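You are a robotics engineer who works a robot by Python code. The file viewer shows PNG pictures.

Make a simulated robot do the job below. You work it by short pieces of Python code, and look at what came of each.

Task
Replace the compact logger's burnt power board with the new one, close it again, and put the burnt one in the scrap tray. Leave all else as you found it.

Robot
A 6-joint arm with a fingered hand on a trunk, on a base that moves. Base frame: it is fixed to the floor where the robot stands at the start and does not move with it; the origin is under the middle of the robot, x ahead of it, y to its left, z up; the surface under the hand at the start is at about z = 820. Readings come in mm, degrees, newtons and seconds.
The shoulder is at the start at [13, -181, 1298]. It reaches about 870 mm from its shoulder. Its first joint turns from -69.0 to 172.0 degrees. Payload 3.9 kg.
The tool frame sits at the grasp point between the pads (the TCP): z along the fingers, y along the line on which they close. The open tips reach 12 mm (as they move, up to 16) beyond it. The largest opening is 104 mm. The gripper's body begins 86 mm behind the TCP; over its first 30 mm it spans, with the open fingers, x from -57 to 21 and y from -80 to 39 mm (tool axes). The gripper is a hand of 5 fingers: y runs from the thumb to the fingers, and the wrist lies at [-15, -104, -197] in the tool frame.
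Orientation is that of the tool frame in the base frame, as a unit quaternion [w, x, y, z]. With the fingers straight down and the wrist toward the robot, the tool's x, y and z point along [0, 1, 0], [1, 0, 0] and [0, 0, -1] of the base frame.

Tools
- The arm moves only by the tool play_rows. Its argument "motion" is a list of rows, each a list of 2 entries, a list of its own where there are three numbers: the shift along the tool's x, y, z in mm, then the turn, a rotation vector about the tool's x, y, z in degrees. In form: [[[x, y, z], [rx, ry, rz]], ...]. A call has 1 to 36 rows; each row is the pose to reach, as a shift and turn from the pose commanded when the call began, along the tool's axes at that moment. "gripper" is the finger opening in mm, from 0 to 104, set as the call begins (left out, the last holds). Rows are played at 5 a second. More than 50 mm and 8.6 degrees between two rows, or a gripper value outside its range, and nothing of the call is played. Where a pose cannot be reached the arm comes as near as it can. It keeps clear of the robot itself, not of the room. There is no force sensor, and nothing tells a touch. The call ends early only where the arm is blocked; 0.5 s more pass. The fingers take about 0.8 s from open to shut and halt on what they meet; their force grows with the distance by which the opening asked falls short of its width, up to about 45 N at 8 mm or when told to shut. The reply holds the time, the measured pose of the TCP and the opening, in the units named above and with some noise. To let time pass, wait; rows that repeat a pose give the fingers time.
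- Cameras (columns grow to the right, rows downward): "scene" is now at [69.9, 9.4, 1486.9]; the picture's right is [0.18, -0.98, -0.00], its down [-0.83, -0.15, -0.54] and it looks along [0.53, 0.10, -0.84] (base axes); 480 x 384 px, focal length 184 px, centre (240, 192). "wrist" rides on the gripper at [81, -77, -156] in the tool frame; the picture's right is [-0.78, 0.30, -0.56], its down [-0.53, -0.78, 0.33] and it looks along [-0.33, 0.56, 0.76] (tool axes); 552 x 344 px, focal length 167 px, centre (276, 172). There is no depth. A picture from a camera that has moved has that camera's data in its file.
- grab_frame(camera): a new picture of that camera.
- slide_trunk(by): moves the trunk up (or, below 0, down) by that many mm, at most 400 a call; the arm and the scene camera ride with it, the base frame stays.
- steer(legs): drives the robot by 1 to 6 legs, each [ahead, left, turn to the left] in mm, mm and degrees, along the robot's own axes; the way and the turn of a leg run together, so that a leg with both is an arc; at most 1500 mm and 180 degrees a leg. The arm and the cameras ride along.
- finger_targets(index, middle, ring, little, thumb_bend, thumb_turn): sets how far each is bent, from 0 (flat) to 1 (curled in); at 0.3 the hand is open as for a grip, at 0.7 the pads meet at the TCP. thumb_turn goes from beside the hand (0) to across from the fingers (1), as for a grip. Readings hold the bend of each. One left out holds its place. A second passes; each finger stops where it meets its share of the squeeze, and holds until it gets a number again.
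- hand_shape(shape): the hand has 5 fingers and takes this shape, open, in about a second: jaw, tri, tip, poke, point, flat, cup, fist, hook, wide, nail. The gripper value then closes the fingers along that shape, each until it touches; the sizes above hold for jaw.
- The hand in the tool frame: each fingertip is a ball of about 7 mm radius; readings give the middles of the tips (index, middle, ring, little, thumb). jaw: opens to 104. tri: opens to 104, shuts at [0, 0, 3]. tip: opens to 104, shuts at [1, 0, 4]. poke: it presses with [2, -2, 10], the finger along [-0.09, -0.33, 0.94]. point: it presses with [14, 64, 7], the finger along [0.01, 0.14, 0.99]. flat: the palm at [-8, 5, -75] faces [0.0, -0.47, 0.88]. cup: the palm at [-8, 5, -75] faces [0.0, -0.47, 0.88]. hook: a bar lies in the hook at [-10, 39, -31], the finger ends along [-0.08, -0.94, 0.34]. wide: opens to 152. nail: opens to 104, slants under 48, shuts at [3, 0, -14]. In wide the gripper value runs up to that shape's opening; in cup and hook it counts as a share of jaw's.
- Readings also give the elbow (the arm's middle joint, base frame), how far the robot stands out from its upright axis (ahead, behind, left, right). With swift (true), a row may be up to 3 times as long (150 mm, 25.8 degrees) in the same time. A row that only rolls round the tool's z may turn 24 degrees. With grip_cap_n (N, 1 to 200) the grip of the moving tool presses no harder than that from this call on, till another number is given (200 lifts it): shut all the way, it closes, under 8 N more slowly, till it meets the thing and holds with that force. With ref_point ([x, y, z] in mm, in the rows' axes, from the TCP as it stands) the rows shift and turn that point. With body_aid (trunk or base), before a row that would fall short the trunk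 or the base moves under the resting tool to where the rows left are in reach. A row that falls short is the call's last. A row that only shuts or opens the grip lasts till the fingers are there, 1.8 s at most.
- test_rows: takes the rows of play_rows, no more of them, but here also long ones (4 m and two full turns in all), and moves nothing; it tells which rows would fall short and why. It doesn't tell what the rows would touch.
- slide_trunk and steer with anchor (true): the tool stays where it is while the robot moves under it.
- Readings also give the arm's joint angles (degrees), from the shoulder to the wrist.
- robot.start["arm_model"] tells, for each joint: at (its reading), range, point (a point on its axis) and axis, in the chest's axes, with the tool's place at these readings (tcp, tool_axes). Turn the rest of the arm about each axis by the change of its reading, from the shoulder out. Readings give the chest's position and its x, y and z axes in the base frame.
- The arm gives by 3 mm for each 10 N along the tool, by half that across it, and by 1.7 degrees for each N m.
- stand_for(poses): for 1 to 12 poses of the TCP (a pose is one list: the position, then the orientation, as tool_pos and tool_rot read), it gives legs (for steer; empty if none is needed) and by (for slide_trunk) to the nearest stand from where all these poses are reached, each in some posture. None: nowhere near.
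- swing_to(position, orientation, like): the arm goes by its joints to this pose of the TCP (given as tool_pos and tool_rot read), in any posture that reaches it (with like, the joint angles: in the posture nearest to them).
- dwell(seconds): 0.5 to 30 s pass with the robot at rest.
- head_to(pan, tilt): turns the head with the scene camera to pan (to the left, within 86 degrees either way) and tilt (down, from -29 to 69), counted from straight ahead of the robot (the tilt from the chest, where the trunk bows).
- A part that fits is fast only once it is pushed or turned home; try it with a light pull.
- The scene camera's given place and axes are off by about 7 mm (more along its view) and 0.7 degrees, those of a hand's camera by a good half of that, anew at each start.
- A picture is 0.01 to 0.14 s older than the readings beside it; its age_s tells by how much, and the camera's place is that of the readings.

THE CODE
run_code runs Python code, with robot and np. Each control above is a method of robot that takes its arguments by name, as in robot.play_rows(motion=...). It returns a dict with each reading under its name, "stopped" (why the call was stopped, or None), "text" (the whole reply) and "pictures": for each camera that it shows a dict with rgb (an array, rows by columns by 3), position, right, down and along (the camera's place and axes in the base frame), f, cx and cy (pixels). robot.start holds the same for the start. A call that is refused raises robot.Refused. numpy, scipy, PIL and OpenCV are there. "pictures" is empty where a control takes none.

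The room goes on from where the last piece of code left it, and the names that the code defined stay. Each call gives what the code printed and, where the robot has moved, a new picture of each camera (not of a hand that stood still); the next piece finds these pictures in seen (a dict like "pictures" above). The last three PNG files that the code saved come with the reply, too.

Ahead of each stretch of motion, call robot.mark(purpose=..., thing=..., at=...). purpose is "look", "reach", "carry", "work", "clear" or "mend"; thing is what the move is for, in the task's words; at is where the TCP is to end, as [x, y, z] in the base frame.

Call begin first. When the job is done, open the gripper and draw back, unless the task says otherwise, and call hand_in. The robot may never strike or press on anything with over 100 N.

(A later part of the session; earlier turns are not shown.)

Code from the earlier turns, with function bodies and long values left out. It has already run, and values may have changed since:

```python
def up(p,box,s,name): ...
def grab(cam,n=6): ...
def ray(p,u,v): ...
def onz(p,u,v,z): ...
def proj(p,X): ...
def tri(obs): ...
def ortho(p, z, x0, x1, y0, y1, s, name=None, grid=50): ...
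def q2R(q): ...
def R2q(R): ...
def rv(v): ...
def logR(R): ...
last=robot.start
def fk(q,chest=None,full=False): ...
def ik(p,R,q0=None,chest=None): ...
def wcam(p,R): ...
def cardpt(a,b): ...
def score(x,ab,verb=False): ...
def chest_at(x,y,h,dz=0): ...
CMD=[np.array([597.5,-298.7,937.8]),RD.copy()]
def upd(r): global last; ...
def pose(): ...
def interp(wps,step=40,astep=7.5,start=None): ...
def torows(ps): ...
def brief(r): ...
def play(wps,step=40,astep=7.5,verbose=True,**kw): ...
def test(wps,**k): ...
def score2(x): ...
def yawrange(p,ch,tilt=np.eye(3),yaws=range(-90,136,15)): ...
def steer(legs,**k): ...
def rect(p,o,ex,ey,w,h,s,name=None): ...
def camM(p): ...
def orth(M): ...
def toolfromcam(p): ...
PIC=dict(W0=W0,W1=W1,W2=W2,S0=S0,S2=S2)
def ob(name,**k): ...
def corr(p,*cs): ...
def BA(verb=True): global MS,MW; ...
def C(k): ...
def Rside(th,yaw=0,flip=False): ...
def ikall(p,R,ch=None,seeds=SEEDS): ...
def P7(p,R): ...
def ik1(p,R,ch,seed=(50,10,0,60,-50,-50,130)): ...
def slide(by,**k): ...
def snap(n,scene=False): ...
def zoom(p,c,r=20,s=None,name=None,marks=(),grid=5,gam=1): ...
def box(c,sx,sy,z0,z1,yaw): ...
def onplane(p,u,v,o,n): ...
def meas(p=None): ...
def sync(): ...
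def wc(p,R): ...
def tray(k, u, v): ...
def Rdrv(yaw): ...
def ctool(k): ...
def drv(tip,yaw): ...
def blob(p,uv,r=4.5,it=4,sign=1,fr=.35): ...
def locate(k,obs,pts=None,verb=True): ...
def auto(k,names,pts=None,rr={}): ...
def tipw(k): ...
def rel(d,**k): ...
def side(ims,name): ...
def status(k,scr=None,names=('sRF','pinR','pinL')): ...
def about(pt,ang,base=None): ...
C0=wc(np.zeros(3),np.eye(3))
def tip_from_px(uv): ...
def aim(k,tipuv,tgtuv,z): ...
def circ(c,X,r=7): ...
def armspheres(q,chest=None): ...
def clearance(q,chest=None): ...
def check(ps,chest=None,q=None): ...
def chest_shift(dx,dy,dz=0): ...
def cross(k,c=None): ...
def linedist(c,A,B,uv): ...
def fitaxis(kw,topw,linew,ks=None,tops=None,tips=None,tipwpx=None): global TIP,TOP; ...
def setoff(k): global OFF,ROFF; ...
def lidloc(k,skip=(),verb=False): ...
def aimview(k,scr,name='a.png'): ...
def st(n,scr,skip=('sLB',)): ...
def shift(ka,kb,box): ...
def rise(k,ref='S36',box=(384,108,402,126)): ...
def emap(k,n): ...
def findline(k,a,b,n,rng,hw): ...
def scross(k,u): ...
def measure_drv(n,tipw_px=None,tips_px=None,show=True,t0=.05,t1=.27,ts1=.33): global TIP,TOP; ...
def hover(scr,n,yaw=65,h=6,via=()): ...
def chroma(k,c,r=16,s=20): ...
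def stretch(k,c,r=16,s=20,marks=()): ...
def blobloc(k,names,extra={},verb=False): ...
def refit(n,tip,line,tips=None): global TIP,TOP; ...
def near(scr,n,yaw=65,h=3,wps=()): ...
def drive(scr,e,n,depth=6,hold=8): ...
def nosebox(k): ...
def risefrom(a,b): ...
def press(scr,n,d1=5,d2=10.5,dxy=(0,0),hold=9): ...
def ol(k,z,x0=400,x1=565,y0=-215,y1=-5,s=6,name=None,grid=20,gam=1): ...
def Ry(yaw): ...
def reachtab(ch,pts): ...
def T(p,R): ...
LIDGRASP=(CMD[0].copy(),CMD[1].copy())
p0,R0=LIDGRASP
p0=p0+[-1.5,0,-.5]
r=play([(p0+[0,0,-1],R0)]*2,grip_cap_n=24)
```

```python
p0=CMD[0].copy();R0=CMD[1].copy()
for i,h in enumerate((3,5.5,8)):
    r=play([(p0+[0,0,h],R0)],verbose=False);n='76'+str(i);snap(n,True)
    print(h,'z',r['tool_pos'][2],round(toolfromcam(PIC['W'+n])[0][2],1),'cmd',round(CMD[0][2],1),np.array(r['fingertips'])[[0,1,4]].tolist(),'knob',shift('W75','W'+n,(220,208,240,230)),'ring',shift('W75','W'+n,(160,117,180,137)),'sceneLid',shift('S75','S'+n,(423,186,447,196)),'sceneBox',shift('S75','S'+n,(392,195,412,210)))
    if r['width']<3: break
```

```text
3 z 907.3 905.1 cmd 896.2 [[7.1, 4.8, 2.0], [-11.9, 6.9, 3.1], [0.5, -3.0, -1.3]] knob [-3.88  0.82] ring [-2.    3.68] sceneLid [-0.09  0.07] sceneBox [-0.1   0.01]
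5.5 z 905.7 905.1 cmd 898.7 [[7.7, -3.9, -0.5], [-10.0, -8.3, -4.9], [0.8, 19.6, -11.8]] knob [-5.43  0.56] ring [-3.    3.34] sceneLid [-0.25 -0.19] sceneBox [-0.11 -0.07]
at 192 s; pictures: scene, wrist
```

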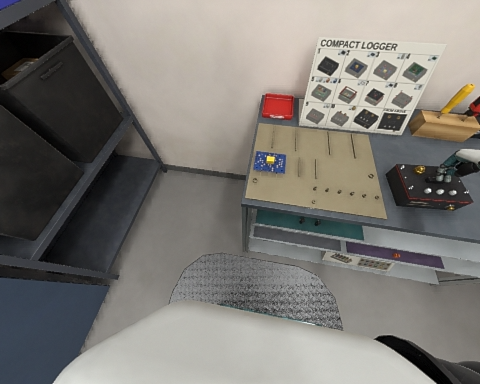

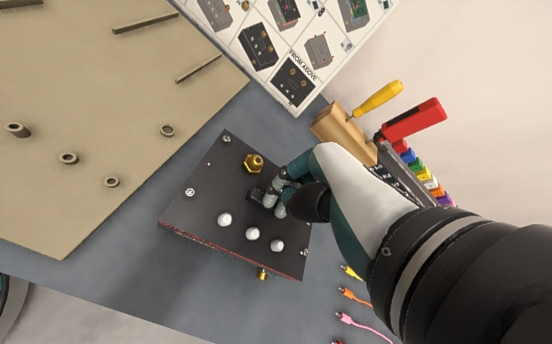

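```python
robot.mark(purpose='mend',thing='lid of the compact logger',at=[474,-110,890])
R0=CMD[1].copy();pL=np.array([474.2,-110.3,0])
r=play([(pL+[0,0,925],R0,14)],verbose=False,gripper=30)
r=upd(robot.finger_targets(index=0.575,middle=0.575,thumb_bend=0.58,ring=0.2,little=0.2));print(r['fingertips'],r['bend'])
r=play([(pL+[0,0,903],R0,11),(pL+[0,0,891],R0,4)]);print(r['fingertips'],r['bend'])
snap('77');print(toolfromcam(PIC['W77'])[0]-CMD[0])
zoom('W77',(285,195),(50,40),name='a.png',gam=.7,marks=[circ(C0,np.array(X)) for X in np.array(last['fingertips'])[[0,1,4]]]);
```

```text
[[5.8, 22.4, 4.0], [-10.9, 23.8, 3.9], [-28.1, 2.7, -29.4], [-38.7, 0.4, -41.3], [-0.4, -24.6, 2.6]] [0.57, 0.57, 0.8, 0.82, 0.58, 1.0]
t 195.7 stop None pos [ 472.7 -109.8  896. ] err [-1.5  0.5  5. ] rerr [-0.6 -0.9  0. ] w 32.6 q [21.1, 54.0, 0.0, 88.0, 56.6, -69.0, -5.8]
[[6.3, 24.1, 3.9], [-10.9, 23.8, 3.9], [-26.6, 30.0, -15.4], [-40.4, 27.1, -23.4], [0.7, -24.4, 2.8]] [0.57, 0.57, 0.57, 0.6, 0.57, 1.0]
[-1.17  0.01  5.05]
a.png origin 235 155 scale 12
at 196 s; pictures: scene, wrist, a.png
```

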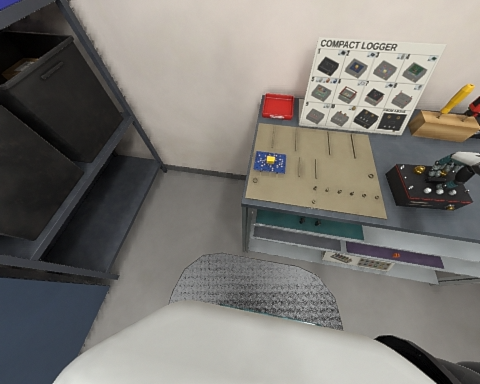

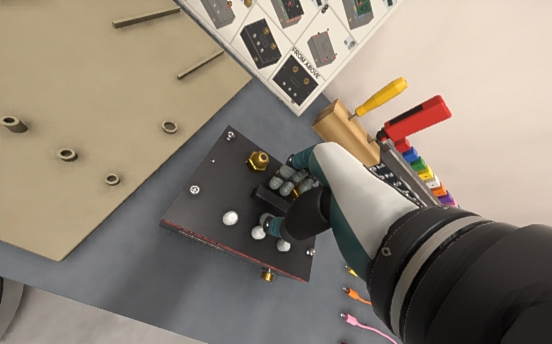

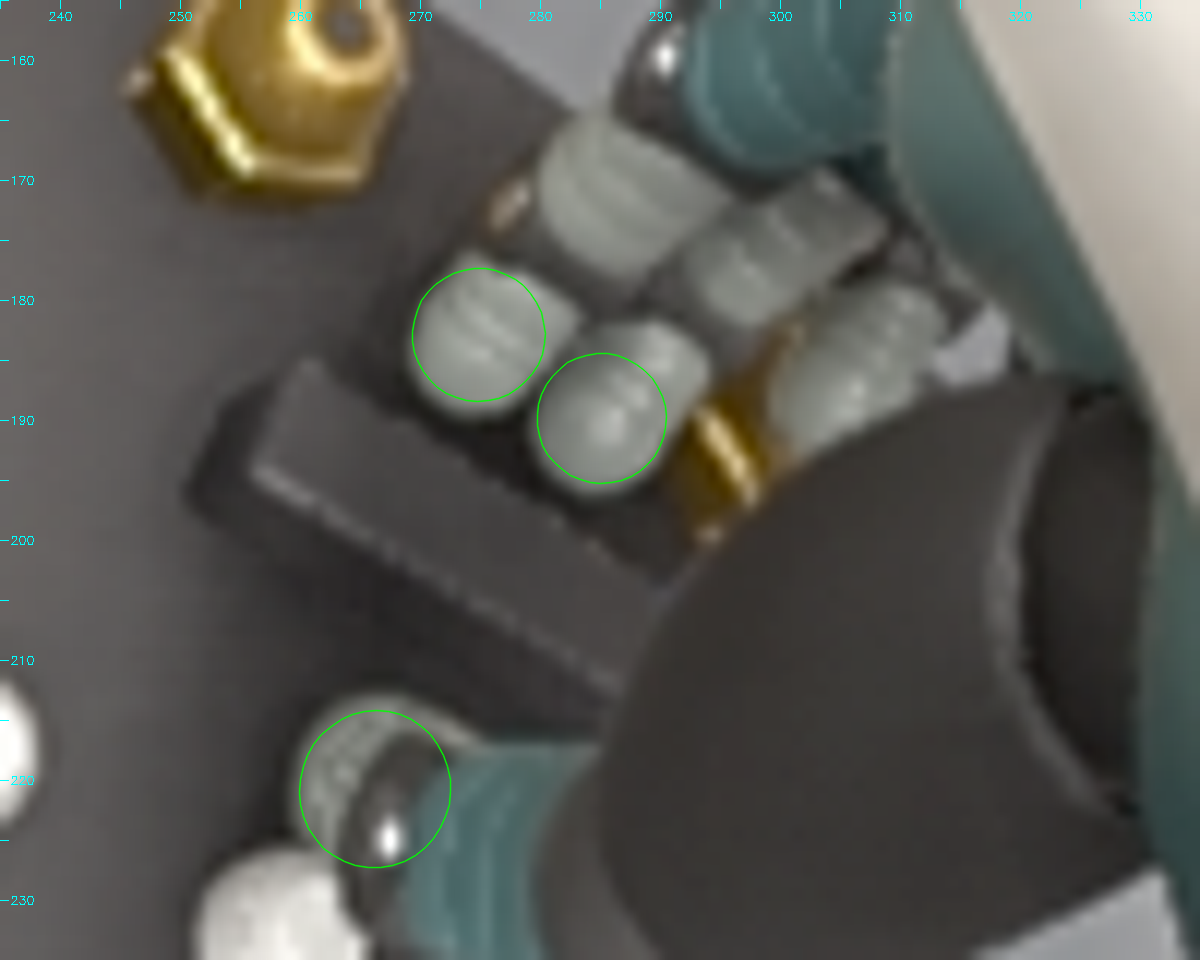

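```python
r=play([(pL+[0,0,918],R0,14)]+[(pL+[0,0,918],R0)]*8);print(r['fingertips'],r['bend'])
if r['bend'][2]<.28:
    r=play([(pL+[0,0,901],R0,9),(pL+[0,0,891],R0,3.5)]);print(r['fingertips'],r['bend'])
snap('78');print(toolfromcam(PIC['W78'])[0]-CMD[0])
zoom('W78',(285,195),(50,40),name='a.png',gam=.7,marks=[circ(C0,np.array(X)) for X in np.array(last['fingertips'])[[0,1,4]]]);
```

```text
t 199.0 stop None pos [ 474.8 -109.5  918.4] err [0.6 0.8 0.4] rerr [0.1 0.1 0.1] w 34.4 q [23.5, 55.3, 0.0, 88.9, 58.0, -72.7, -4.8]
[[6.3, 24.1, 3.9], [-10.9, 23.8, 3.9], [-28.7, 72.9, -5.2], [-45.7, 63.9, -24.5], [0.1, -26.2, 4.6]] [0.57, 0.57, 0.2, 0.21, 0.48, 1.0]
t 200.5 stop None pos [ 475.1 -110.   895.2] err [0.9 0.3 4.2] rerr [ 0.1 -0.3  0.1] w 33.6 q [22.0, 53.5, 0.0, 87.2, 56.8, -70.0, -6.4]
[[6.5, 22.5, 3.8], [-10.9, 23.8, 3.9], [-28.5, 74.1, -5.1], [-45.7, 63.9, -24.5], [0.2, -24.7, 2.7]] [0.57, 0.57, 0.2, 0.21, 0.52, 1.0]
[1.41 0.18 3.56]
a.png origin 235 155 scale 12
at 201 s; pictures: scene, wrist, a.png
```

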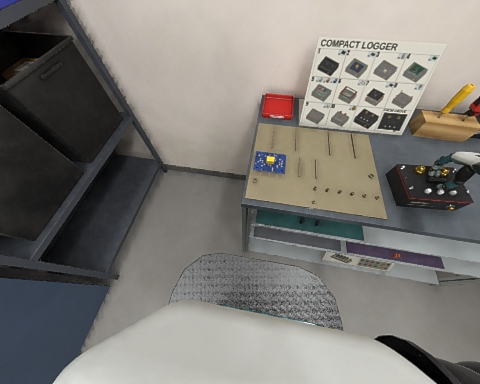

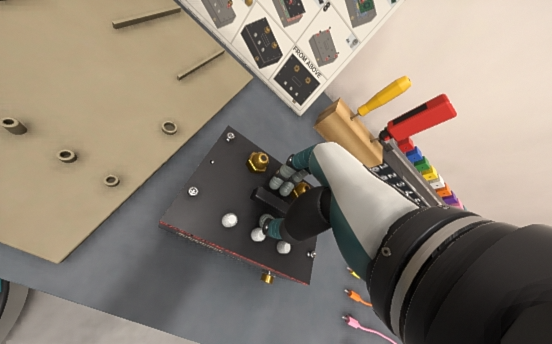

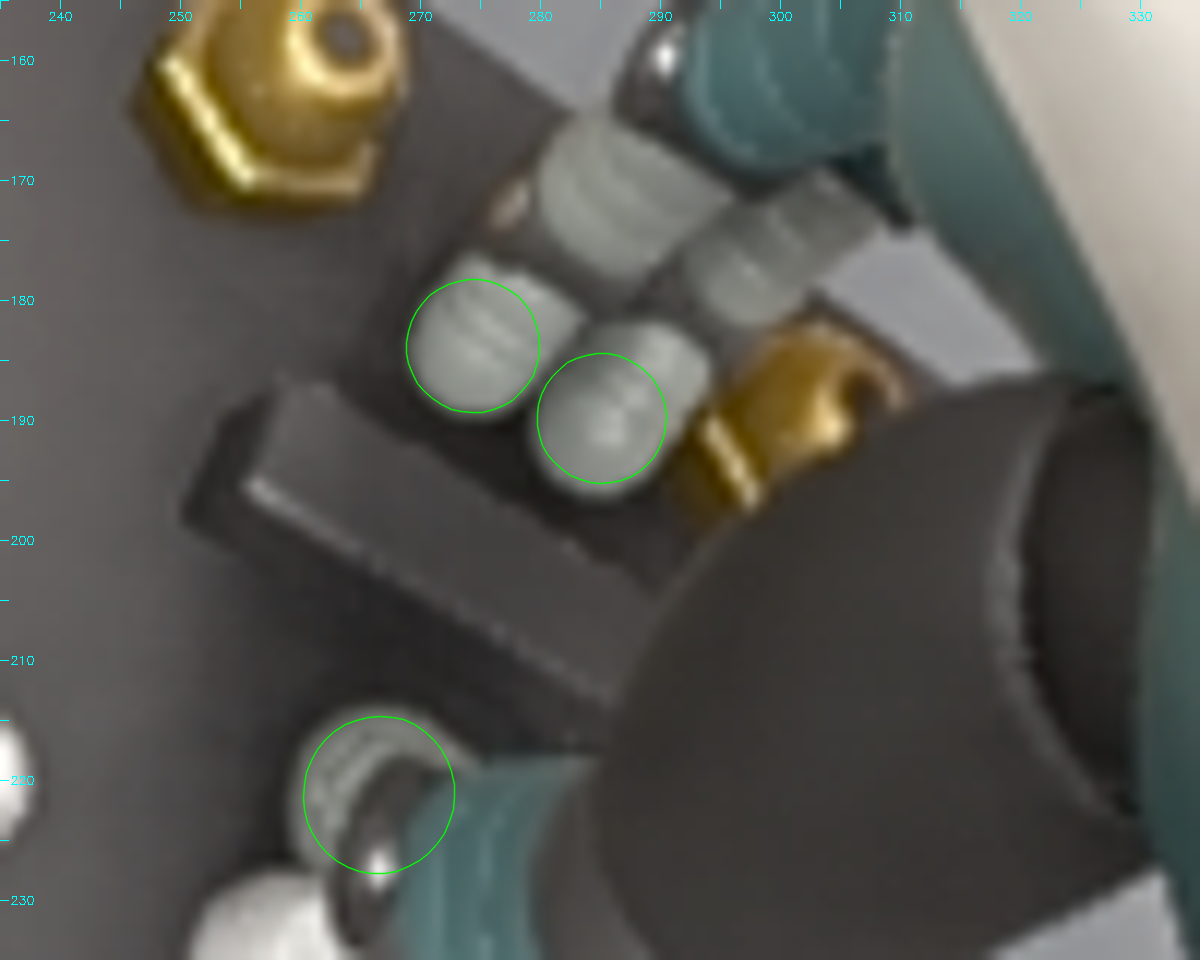

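```python
import inspect
snap(79,True)
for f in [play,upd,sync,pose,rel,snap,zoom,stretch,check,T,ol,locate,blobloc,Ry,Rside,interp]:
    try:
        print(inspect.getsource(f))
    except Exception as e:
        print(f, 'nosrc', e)
print(last['text'] if 'text' in last else last)
```

```text
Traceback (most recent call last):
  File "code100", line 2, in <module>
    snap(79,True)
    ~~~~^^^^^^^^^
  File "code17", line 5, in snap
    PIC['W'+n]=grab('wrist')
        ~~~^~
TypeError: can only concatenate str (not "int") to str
at 201 s; pictures: none, as the robot has not moved
```

```python
import inspect
snap('79',True)
print(last['text'] if 'text' in last else last)
from PIL import Image
Image.fromarray(PIC['W79']['rgb']).resize((1104,688),Image.LANCZOS).save('w79.png')
Image.fromarray(PIC['S79']['rgb']).resize((960,768),Image.LANCZOS).save('s79.png')
```

```text
clock: 200.5
tool_pos: [475.1, -110.0, 895.2]
tool_rot: [0.0, 0.681, 0.732, 0.002]
width: 33.6
shape: fingers
bend: [0.57, 0.57, 0.2, 0.21, 0.52, 1.0]
fingertips: [[6.5, 22.5, 3.8], [-10.9, 23.8, 3.9], [-28.5, 74.1, -5.1], [-45.7, 63.9, -24.5], [0.2, -24.7, 2.7]]
joint angles: [22.0, 53.5, 0.0, 87.2, 56.8, -70.0, -6.4]
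elbow: [75.7, -32.0, 1025.1]
joints allow a turn about the tool's z of: [140.0, -60.0]
trunk travel left (down, up): [-310.0, 148.0]
robot x, y, heading: [-39.9, 411.0, 0.2]
stands out: [597.0, 286.0, 284.0, 587.0]
chest position: [-55.7, 410.5, 1204.7]
chest axes: [[0.9983, 0.0046, -0.0588], [-0.0044, 1.0, 0.0034], [0.0589, -0.0031, 0.9983]]
head pan, tilt: [10.1, 56.9]
at 201 s; pictures: w79.png, s79.png
```

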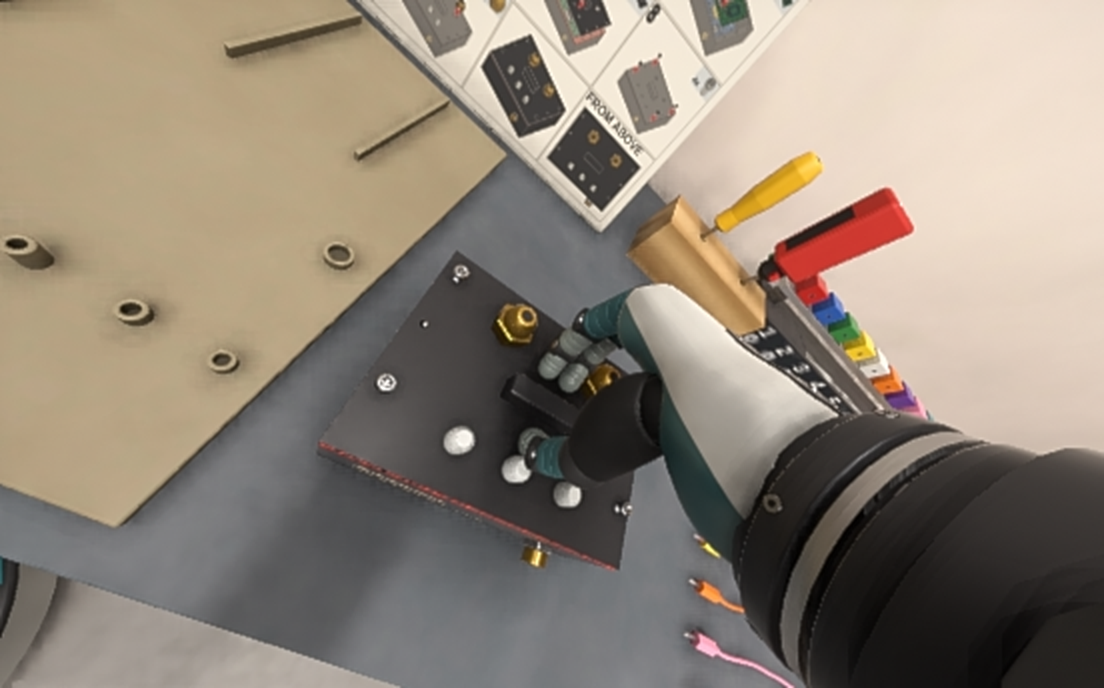

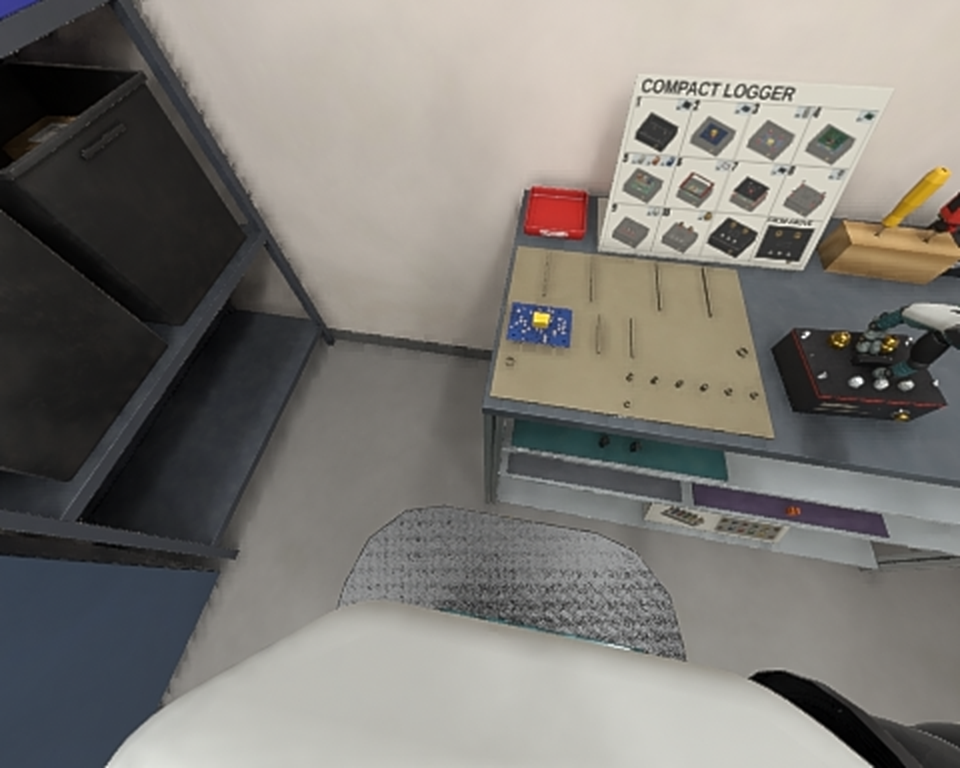

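```python
import os
print(sorted(os.listdir('.'))[:400])
for k,p in PIC.items():
    if k[0]=='W':
        d=np.array([800,90,930])-np.array(p['position'])
        print(k, np.round(p['position']), round(float(np.linalg.norm(d))), np.round(proj(p,np.array([800,90,930.]))))
```

```text
['.link', '.mark', '.new', '.shown', 'a.png', 'b.png', 'c.png', 'now.json', 'pics', 'printed.txt', 's79.png', 'w79.png']
W0 [ 519. -218. 1094.] 448 [  43. -136.]
W1 [ 517. -204. 1147.] 462 [96. 20.]
W2 [ 518.   81. 1149.] 357 [247. 129.]
W3 [ 519. -112. 1148.] 409 [154.  62.]
W4 [ 592. -215. 1272.] 503 [120. 710.]
W5 [ 592. -215. 1184.] 448 [-49. 976.]
W6 [ 703. -223. 1128.] 383 [  4463. -16553.]
W7 [ 679. -225. 1122.] 388 [  8781. -38717.]
W8 [ 679. -224. 1122.] 387 [  4018. -16597.]
W9 [ 680. -224. 1207.] 436 [ 142. 1647.]
W10 [ 598. -138. 1295.] 476 [243. 542.]
W11 [ 402. -242. 1221.] 595 [216. 205.]
W12 [ 405. -238. 1188.] 575 [207. 196.]
W13 [ 404. -237. 1182.] 572 [205. 194.]
W14 [ 405. -238. 1181.] 571 [205. 194.]
W15 [ 404. -237. 1180.] 571 [205. 194.]
W16 [ 404. -237. 1180.] 571 [205. 194.]
W17 [ 429. -276. 1179.] 578 [236. 164.]
W18 [ 684. -217. 1211.] 432 [  81. 1824.]
W19 [ 686. -219. 1124.] 382 [ 1543. -5087.]
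W20 [ 623. -220. 1115.] 402 [-589. 2691.]
W21 [ 623. -220. 1115.] 402 [-585. 2684.]
W22 [ 637. -219. 1082.] 381 [-80584. 225193.]
W23 [ 688. -225. 1087.] 370 [ 1292. -2070.]
W24 [ 702. -226. 1090.] 367 [ 1124. -1908.]
W25 [ 634. -223. 1136.] 410 [-330. 2151.]
W26 [ 678. -224. 1122.] 388 [  45068. -209529.]
W27 [ 679. -223. 1122.] 387 [-9307. 46113.]
W28 [ 680. -224. 1211.] 438 [ 167. 1575.]
W29 [ 406. -256. 1207.] 593 [222. 195.]
W30 [ 406. -256. 1207.] 593 [222. 195.]
W31 [ 408. -257. 1188.] 584 [219. 195.]
W32 [ 408. -257. 1188.] 584 [219. 195.]
W33 [ 408. -258. 1188.] 584 [219. 195.]
W34 [ 397. -248. 1179.] 582 [219. 197.]
W35 [ 395. -249. 1169.] 580 [217. 196.]
W36 [ 396. -248. 1170.] 579 [217. 196.]
W37 [ 394. -248. 1167.] 579 [216. 195.]
W38 [ 395. -247. 1167.] 578 [216. 196.]
W39 [ 395. -248. 1170.] 579 [217. 197.]
W40 [ 395. -249. 1171.] 580 [218. 196.]
W41 [ 394. -249. 1174.] 582 [218. 197.]
W42 [ 394. -248. 1175.] 583 [219. 196.]
W43 [ 394. -248. 1175.] 583 [219. 196.]
W44 [ 396. -248. 1201.] 592 [223. 201.]
W45 [ 325. -261. 1190.] 645 [222. 178.]
W46 [ 323. -262. 1176.] 642 [220. 177.]
W47 [ 323. -259. 1191.] 646 [223. 179.]
W48 [ 315. -259. 1179.] 648 [223. 183.]
W49 [ 315. -259. 1171.] 644 [223. 182.]
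W50 [ 311. -258. 1171.] 647 [224. 183.]
W51 [ 311. -258. 1172.] 647 [224. 183.]
W52 [ 313. -258. 1211.] 661 [230. 189.]
W53 [ 312.  -96. 1190.] 584 [260. 158.]
W54 [ 308.  -98. 1177.] 582 [260. 161.]
W55a [ 306.  -99. 1176.] 584 [261. 161.]
W55 [ 304.  -97. 1173.] 583 [261. 161.]
W56 [ 304.  -98. 1175.] 584 [262. 161.]
W57 [ 306.  -98. 1211.] 599 [265. 167.]
W58 [ 391.  -93. 1182.] 514 [261. 173.]
W59 [ 388.  -92. 1180.] 515 [261. 173.]
W60a [ 389.  -91. 1174.] 512 [260. 171.]
W60 [ 388.  -91. 1174.] 512 [261. 173.]
W61 [ 386.  -91. 1175.] 514 [261. 173.]
W62 [ 386.  -92. 1176.] 515 [261. 174.]
W63 [ 388.  -92. 1220.] 535 [267. 182.]
W64 [ 680. -210. 1218.] 433 [  30. 2423.]
W65 [ 676. -212. 1118.] 377 [ 1062. -2636.]
W66 [ 607. -229. 1205.] 463 [ -8. 578.]
W67 [ 568.   96. 1204.] 359 [209. 229.]
W68 [ 386.  -37. 1131.] 477 [247.  25.]
W69 [ 392.  -36. 1051.] 443 [266. -20.]
W70 [ 392.  -35. 1051.] 443 [266. -18.]
W71 [ 394.  -35. 1053.] 443 [265. -18.]
W72 [ 392.  -35. 1051.] 443 [266. -20.]
W73 [ 392.  -35. 1051.] 443 [266. -19.]
W74 [ 393.  -36. 1070.] 449 [260.  -8.]
W75 [ 391.  -36. 1051.] 445 [265. -20.]
W760 [ 390.  -36. 1060.] 449 [262. -12.]
W761 [ 391.  -37. 1061.] 447 [261. -14.]
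W77 [ 388.  -34. 1050.] 447 [264. -17.]
W78 [ 392.  -35. 1050.] 443 [265. -19.]
W79 [ 392.  -35. 1050.] 443 [265. -19.]
at 201 s; pictures: none, as the robot has not moved
```

```python
import cv2
def cardview(k,s=4,name='a.png',v0=0,v1=300,y0=-130,y1=310):
    p=PIC[k]
    a=np.radians(31)
    ys=np.arange(y1,y0,-1/s); vs=np.arange(v1,v0,-1/s)
    Y,V=np.meshgrid(ys,vs)
    P=np.stack([748+V*np.sin(a),Y,821+V*np.cos(a)],-1)
    d=P-np.array(p['position'])
    z=d@np.array(p['along'])
    u=p['cx']+p['f']*(d@np.array(p['right']))/z; v=p['cy']+p['f']*(d@np.array(p['down']))/z
    im=cv2.remap(p['rgb'],u.astype('f4'),v.astype('f4'),cv2.INTER_LANCZOS4)
    Image.fromarray(im).save(name)
cardview('W67',3.5,'a.png',v1=340)
cardview('W2',3.5,'b.png',v1=340)
```

```text
at 201 s; pictures: a.png, b.png
```

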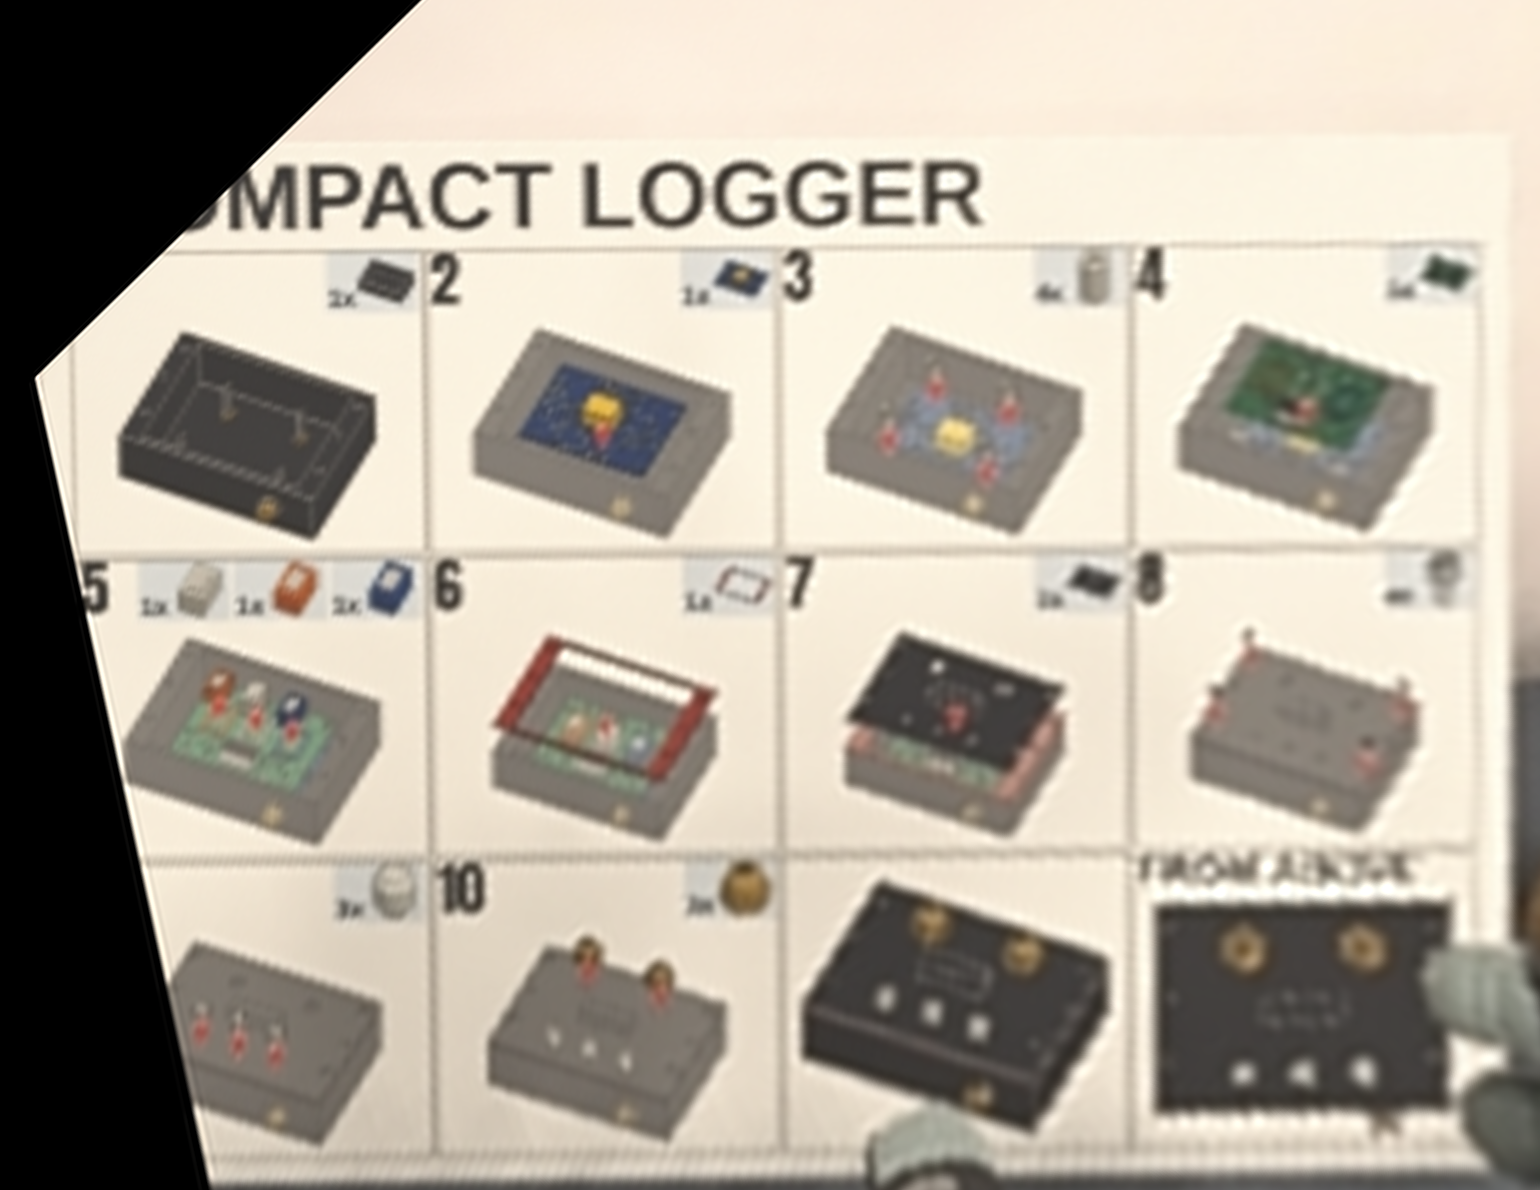

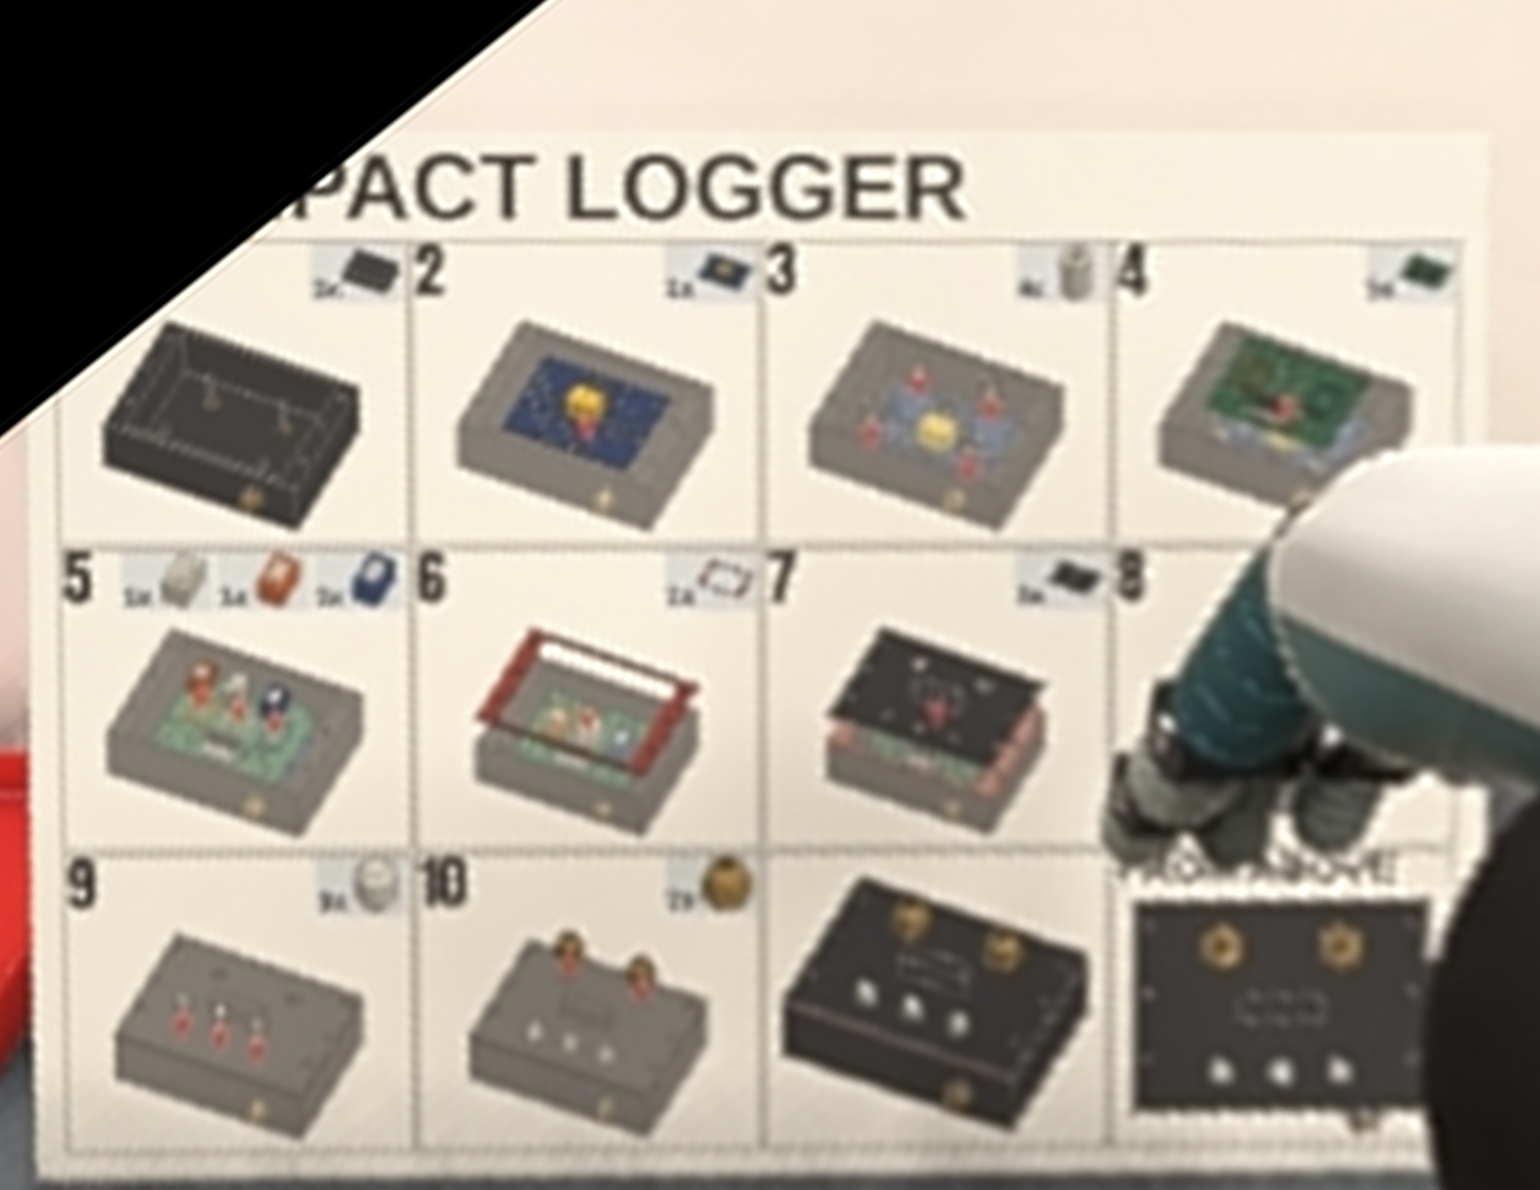

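```python
robot.mark(purpose="mend", thing="lid handle", at=[474,-110,926])
play([(np.array([474.2,-110.3,926.]),Ry(4.2))])
r=robot.hand_shape(shape='nail'); upd(r); print(r['text'])
play([(np.array([474.2,-110.3,918.]),Ry(4.2))]*1,gripper=30)
print(last['text'])
snap('80',True)
zoom(PIC['W80'],(290,190),70,7,'a.png',grid=20)
```

```text
t 201.3 stop None pos [ 474.9 -110.   925.8] err [ 0.7  0.3 -0.2] rerr [ 0.   0.  -0.1] w 34.0 q [23.9, 55.9, 0.0, 89.4, 58.4, -73.4, -4.4]
clock: 202.2
tool_pos: [475.1, -110.2, 925.4]
tool_rot: [-0.002, 0.682, 0.732, 0.0]
width: 91.7
shape: nail
bend: [0.32, 0.91, 0.93, 0.92, 0.34, 0.98]
fingertips: [[0.1, 58.2, 2.1], [-9.5, -2.8, -43.2], [-24.6, -6.9, -50.6], [-36.1, -9.0, -54.5], [0.9, -58.6, 1.8]]
joint angles: [24.0, 55.9, 0.0, 89.3, 58.4, -73.4, -4.4]
elbow: [78.9, -39.5, 1043.1]
trunk travel left (down, up): [-310.0, 148.0]
robot x, y, heading: [-39.9, 411.0, 0.2]
stands out: [579.0, 286.0, 284.0, 588.0]
chest position: [-54.9, 410.2, 1205.5]
chest axes: [[0.9982, 0.0047, -0.0596], [-0.0044, 1.0, 0.0041], [0.0596, -0.0038, 0.9982]]
head pan, tilt: [10.1, 56.9]
t 202.9 stop None pos [ 474.  -109.7  917.1] err [-0.2  0.6 -0.9] rerr [ 0.2  0.2 -0.1] w 61.0 q [23.2, 55.4, 0.0, 89.1, 58.0, -72.5, -4.6]
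clock: 202.9
tool_pos: [474.0, -109.7, 917.1]
tool_rot: [-0.002, 0.681, 0.732, 0.0]
width: 61.0
shape: nail
bend: [0.6, 0.93, 0.95, 0.96, 0.42, 0.99]
fingertips: [[0.9, 29.7, -11.7], [-9.1, -4.0, -46.6], [-25.6, -7.3, -55.3], [-36.5, -8.1, -61.9], [-0.8, -43.5, 2.9]]
joint angles: [23.2, 55.4, 0.0, 89.1, 58.0, -72.5, -4.6]
elbow: [80.5, -40.2, 1036.8]
joints allow a turn about the tool's z of: [150.0, -60.0]
trunk travel left (down, up): [-310.0, 148.0]
robot x, y, heading: [-39.9, 411.0, 0.2]
stands out: [580.0, 286.0, 284.0, 587.0]
chest position: [-54.9, 410.2, 1205.5]
chest axes: [[0.9982, 0.0047, -0.0596], [-0.0044, 1.0, 0.0041], [0.0596, -0.0038, 0.9982]]
head pan, tilt: [10.1, 56.9]
a.png origin 220 120 scale 7
at 204 s; pictures: scene, wrist, a.png
```

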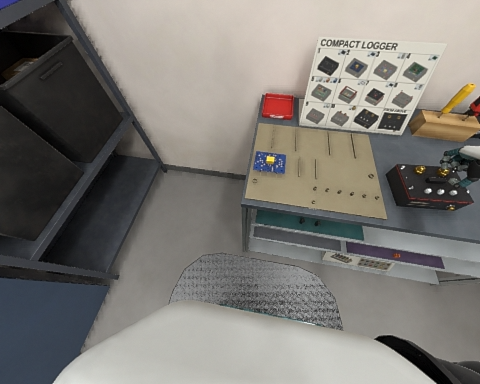

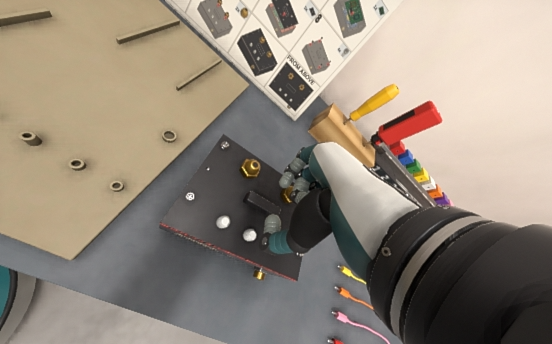

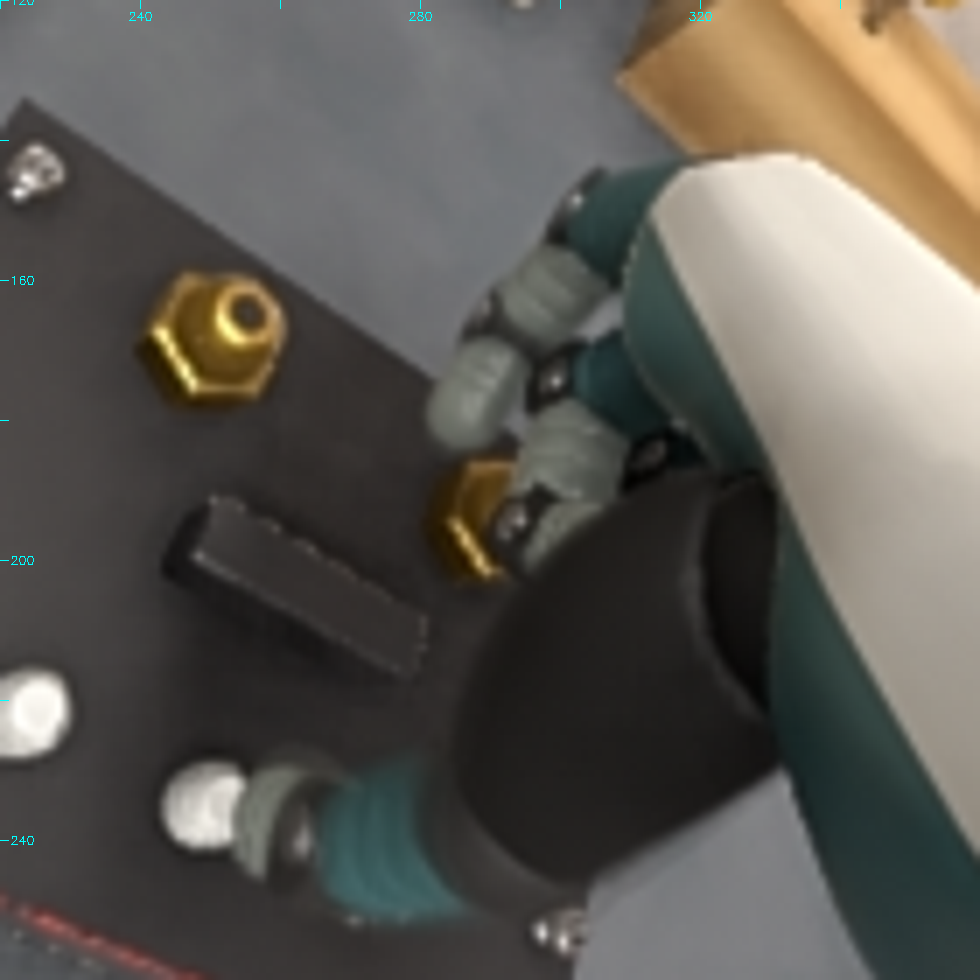

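```python
r=robot.grab_frame(camera='wrist'); print(r['text'])
snap('81',True)
zoom(PIC['W81'],(280,200),55,9,'a.png',grid=10)
zoom(PIC['S81'],(445,172),35,14,'b.png',grid=10)
zoom(PIC['W79'],(280,200),55,9,'c.png',grid=10)
```

```text
taken
a.png origin 225 145 scale 9
b.png origin 410 137 scale 14
c.png origin 225 145 scale 9
at 204 s; pictures: a.png, b.png, c.png
```

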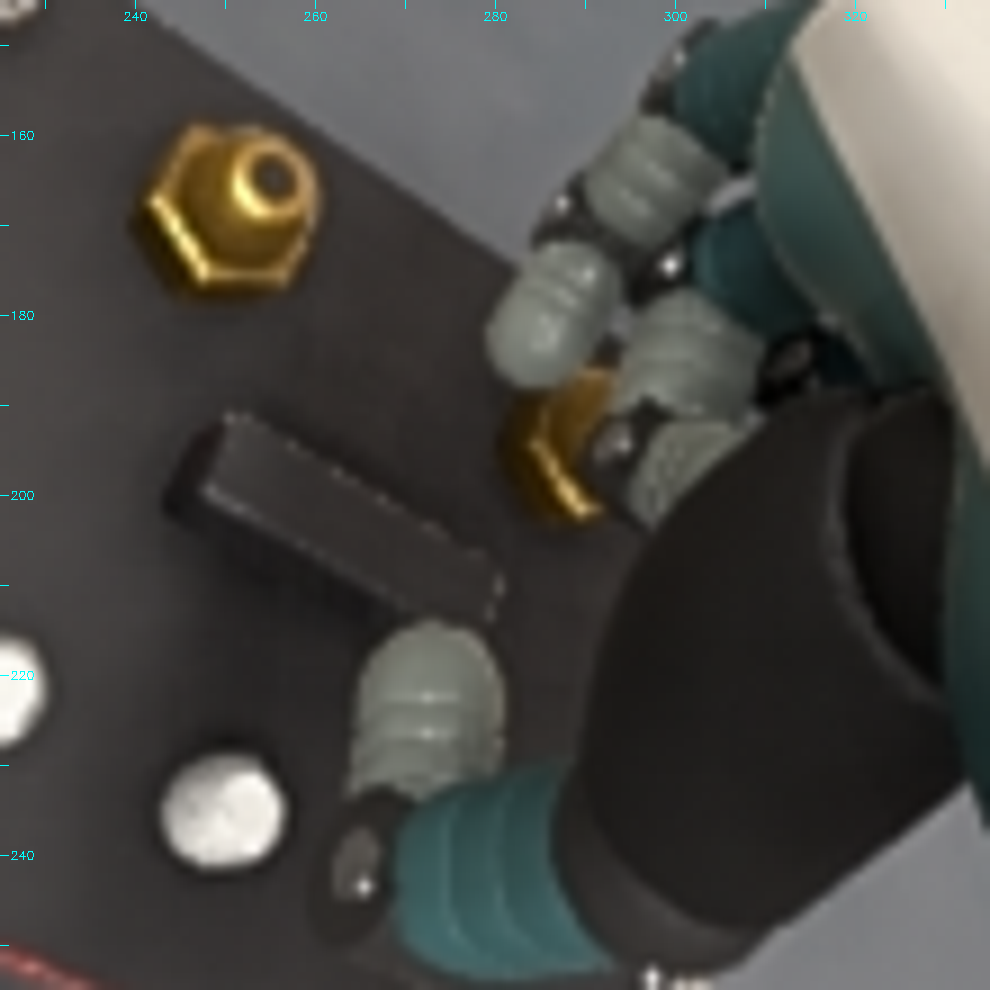

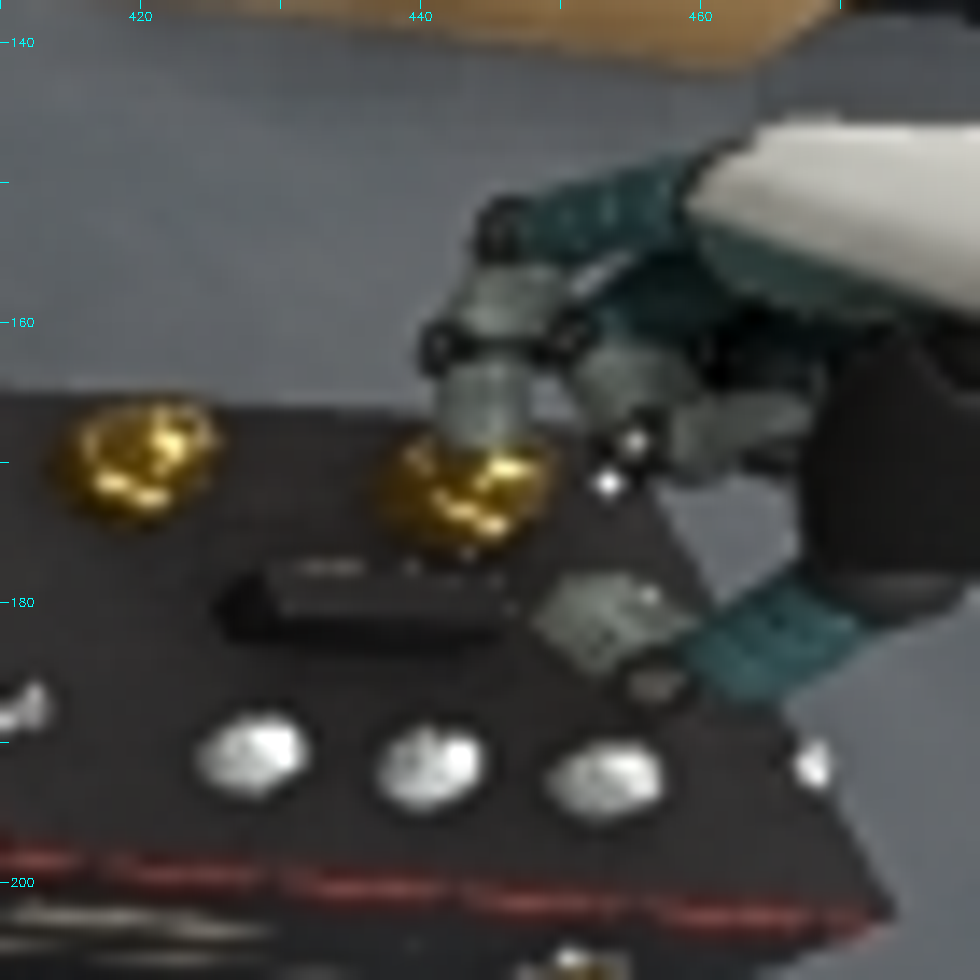

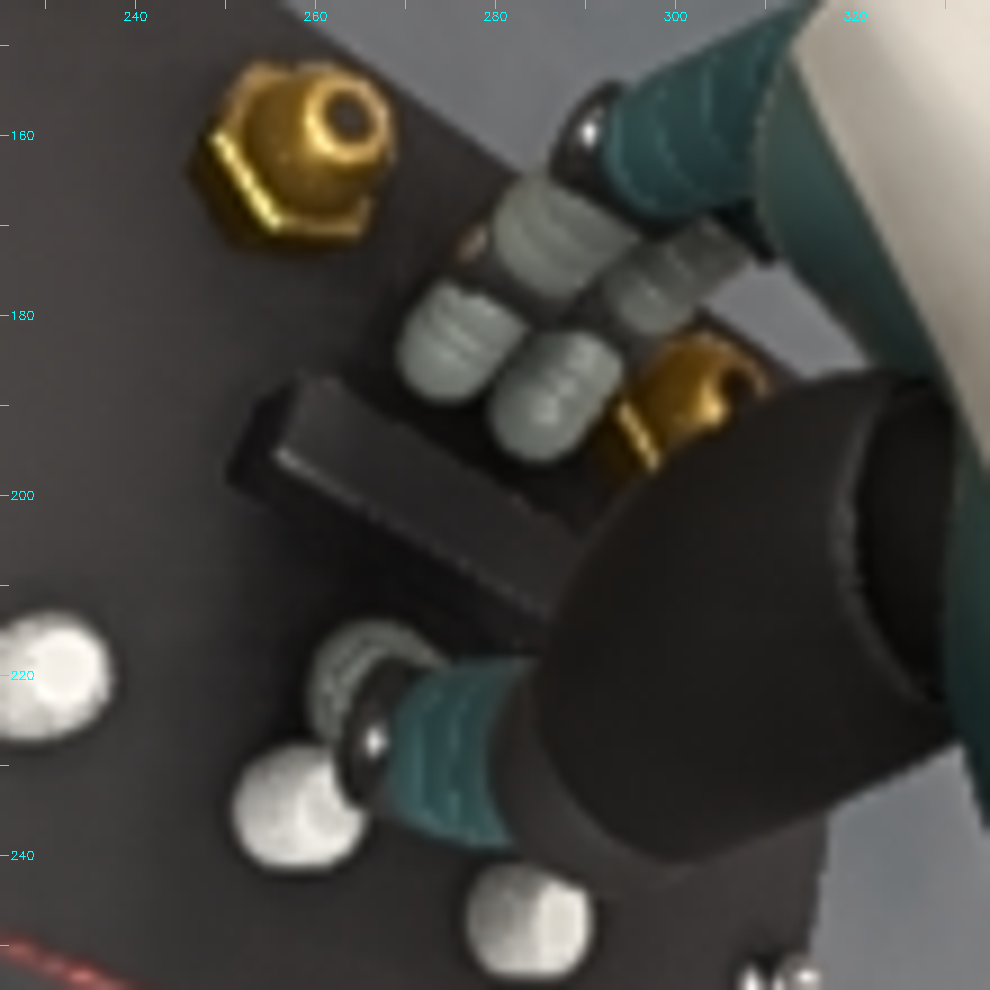

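```python
r=robot.dwell(seconds=0.5); upd(r); print(r['text'])
p=C('W81')
for nm,uv in dict(LBt=(250.3,190.8),LFt=(247.3,199.5),RBt=(281,208.5)).items():
    print(nm,[np.round(onz(p,*uv,z),1) for z in (891,893.5)])
print('LFb',onz(p,243,201.7,881),'LBb',onz(p,246,193,881))
p9=C('W79')
for nm,uv in dict(LBt=(258.5,186.3),LFt=(255.3,195.5)).items():
    print(nm,[np.round(onz(p9,*uv,z),1) for z in (891,893.5)])
print('LFb',onz(p9,250,198,881))
print(C0)
def tpx(t):
    d=np.array(t)-np.array(C0['position']); z=d@C0['along']
    return np.round([276+C0['f']*(d@C0['right'])/z,172+C0['f']*(d@C0['down'])/z],1)
try:
    print([tpx(t) for t in [[6.5, 22.5, 3.8], [-10.9, 23.8, 3.9], [0.2, -24.7, 2.7]]])
    print([tpx(t) for t in r['fingertips']])
except Exception as e: print(e)
```

```text
clock: 204.1
tool_pos: [474.0, -109.8, 917.4]
tool_rot: [-0.002, 0.681, 0.732, 0.0]
width: 30.2
shape: nail
bend: [0.71, 0.93, 0.95, 0.96, 0.5, 1.0]
fingertips: [[2.4, 22.3, -13.5], [-9.1, -4.0, -46.6], [-24.8, -7.1, -55.8], [-35.8, -8.0, -62.1], [1.3, -23.6, -14.6]]
joint angles: [23.2, 55.4, 0.0, 89.1, 58.1, -72.5, -4.6]
elbow: [80.5, -40.2, 1036.8]
trunk travel left (down, up): [-310.0, 148.0]
robot x, y, heading: [-39.9, 411.0, 0.2]
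stands out: [576.0, 286.0, 284.0, 587.0]
chest position: [-54.9, 410.2, 1205.5]
chest axes: [[0.9982, 0.0047, -0.0596], [-0.0044, 1.0, 0.0041], [0.0596, -0.0038, 0.9982]]
head pan, tilt: [10.1, 56.9]
LBt [array([480.5, -85.3, 891. ]), array([479.2, -84.7, 893.5])]
LFt [array([468.4, -87.4, 891. ]), array([467.3, -86.6, 893.5])]
RBt [array([ 485. , -136.1,  891. ]), array([ 483.7, -134.8,  893.5])]
LFb [466.9  -86.54 881.  ] LBb [479.2  -84.35 881.  ]
LBt [array([481.2, -84.9, 891. ]), array([479.8, -84.1, 893.5])]
LFt [array([469.2, -86.6, 891. ]), array([468. , -85.8, 893.5])]
LFb [467.58 -85.43 881.  ]
{'position': array([  83.63,  -81.82, -163.1 ]), 'right': array([-0.78,  0.3 , -0.56]), 'down': array([-0.53, -0.78,  0.33]), 'along': array([-0.34,  0.55,  0.76]), 'f': 167.3, 'cx': 276.0, 'cy': 172.0}
[array([274.4, 183.8]), array([285.1, 189.8]), array([266.6, 221.1])]
[array([285. , 181.7]), array([307.1, 199.9]), array([324.9, 208.7]), array([337.9, 213.8]), array([274.6, 217.9])]
at 204 s; pictures: scene, wrist
```

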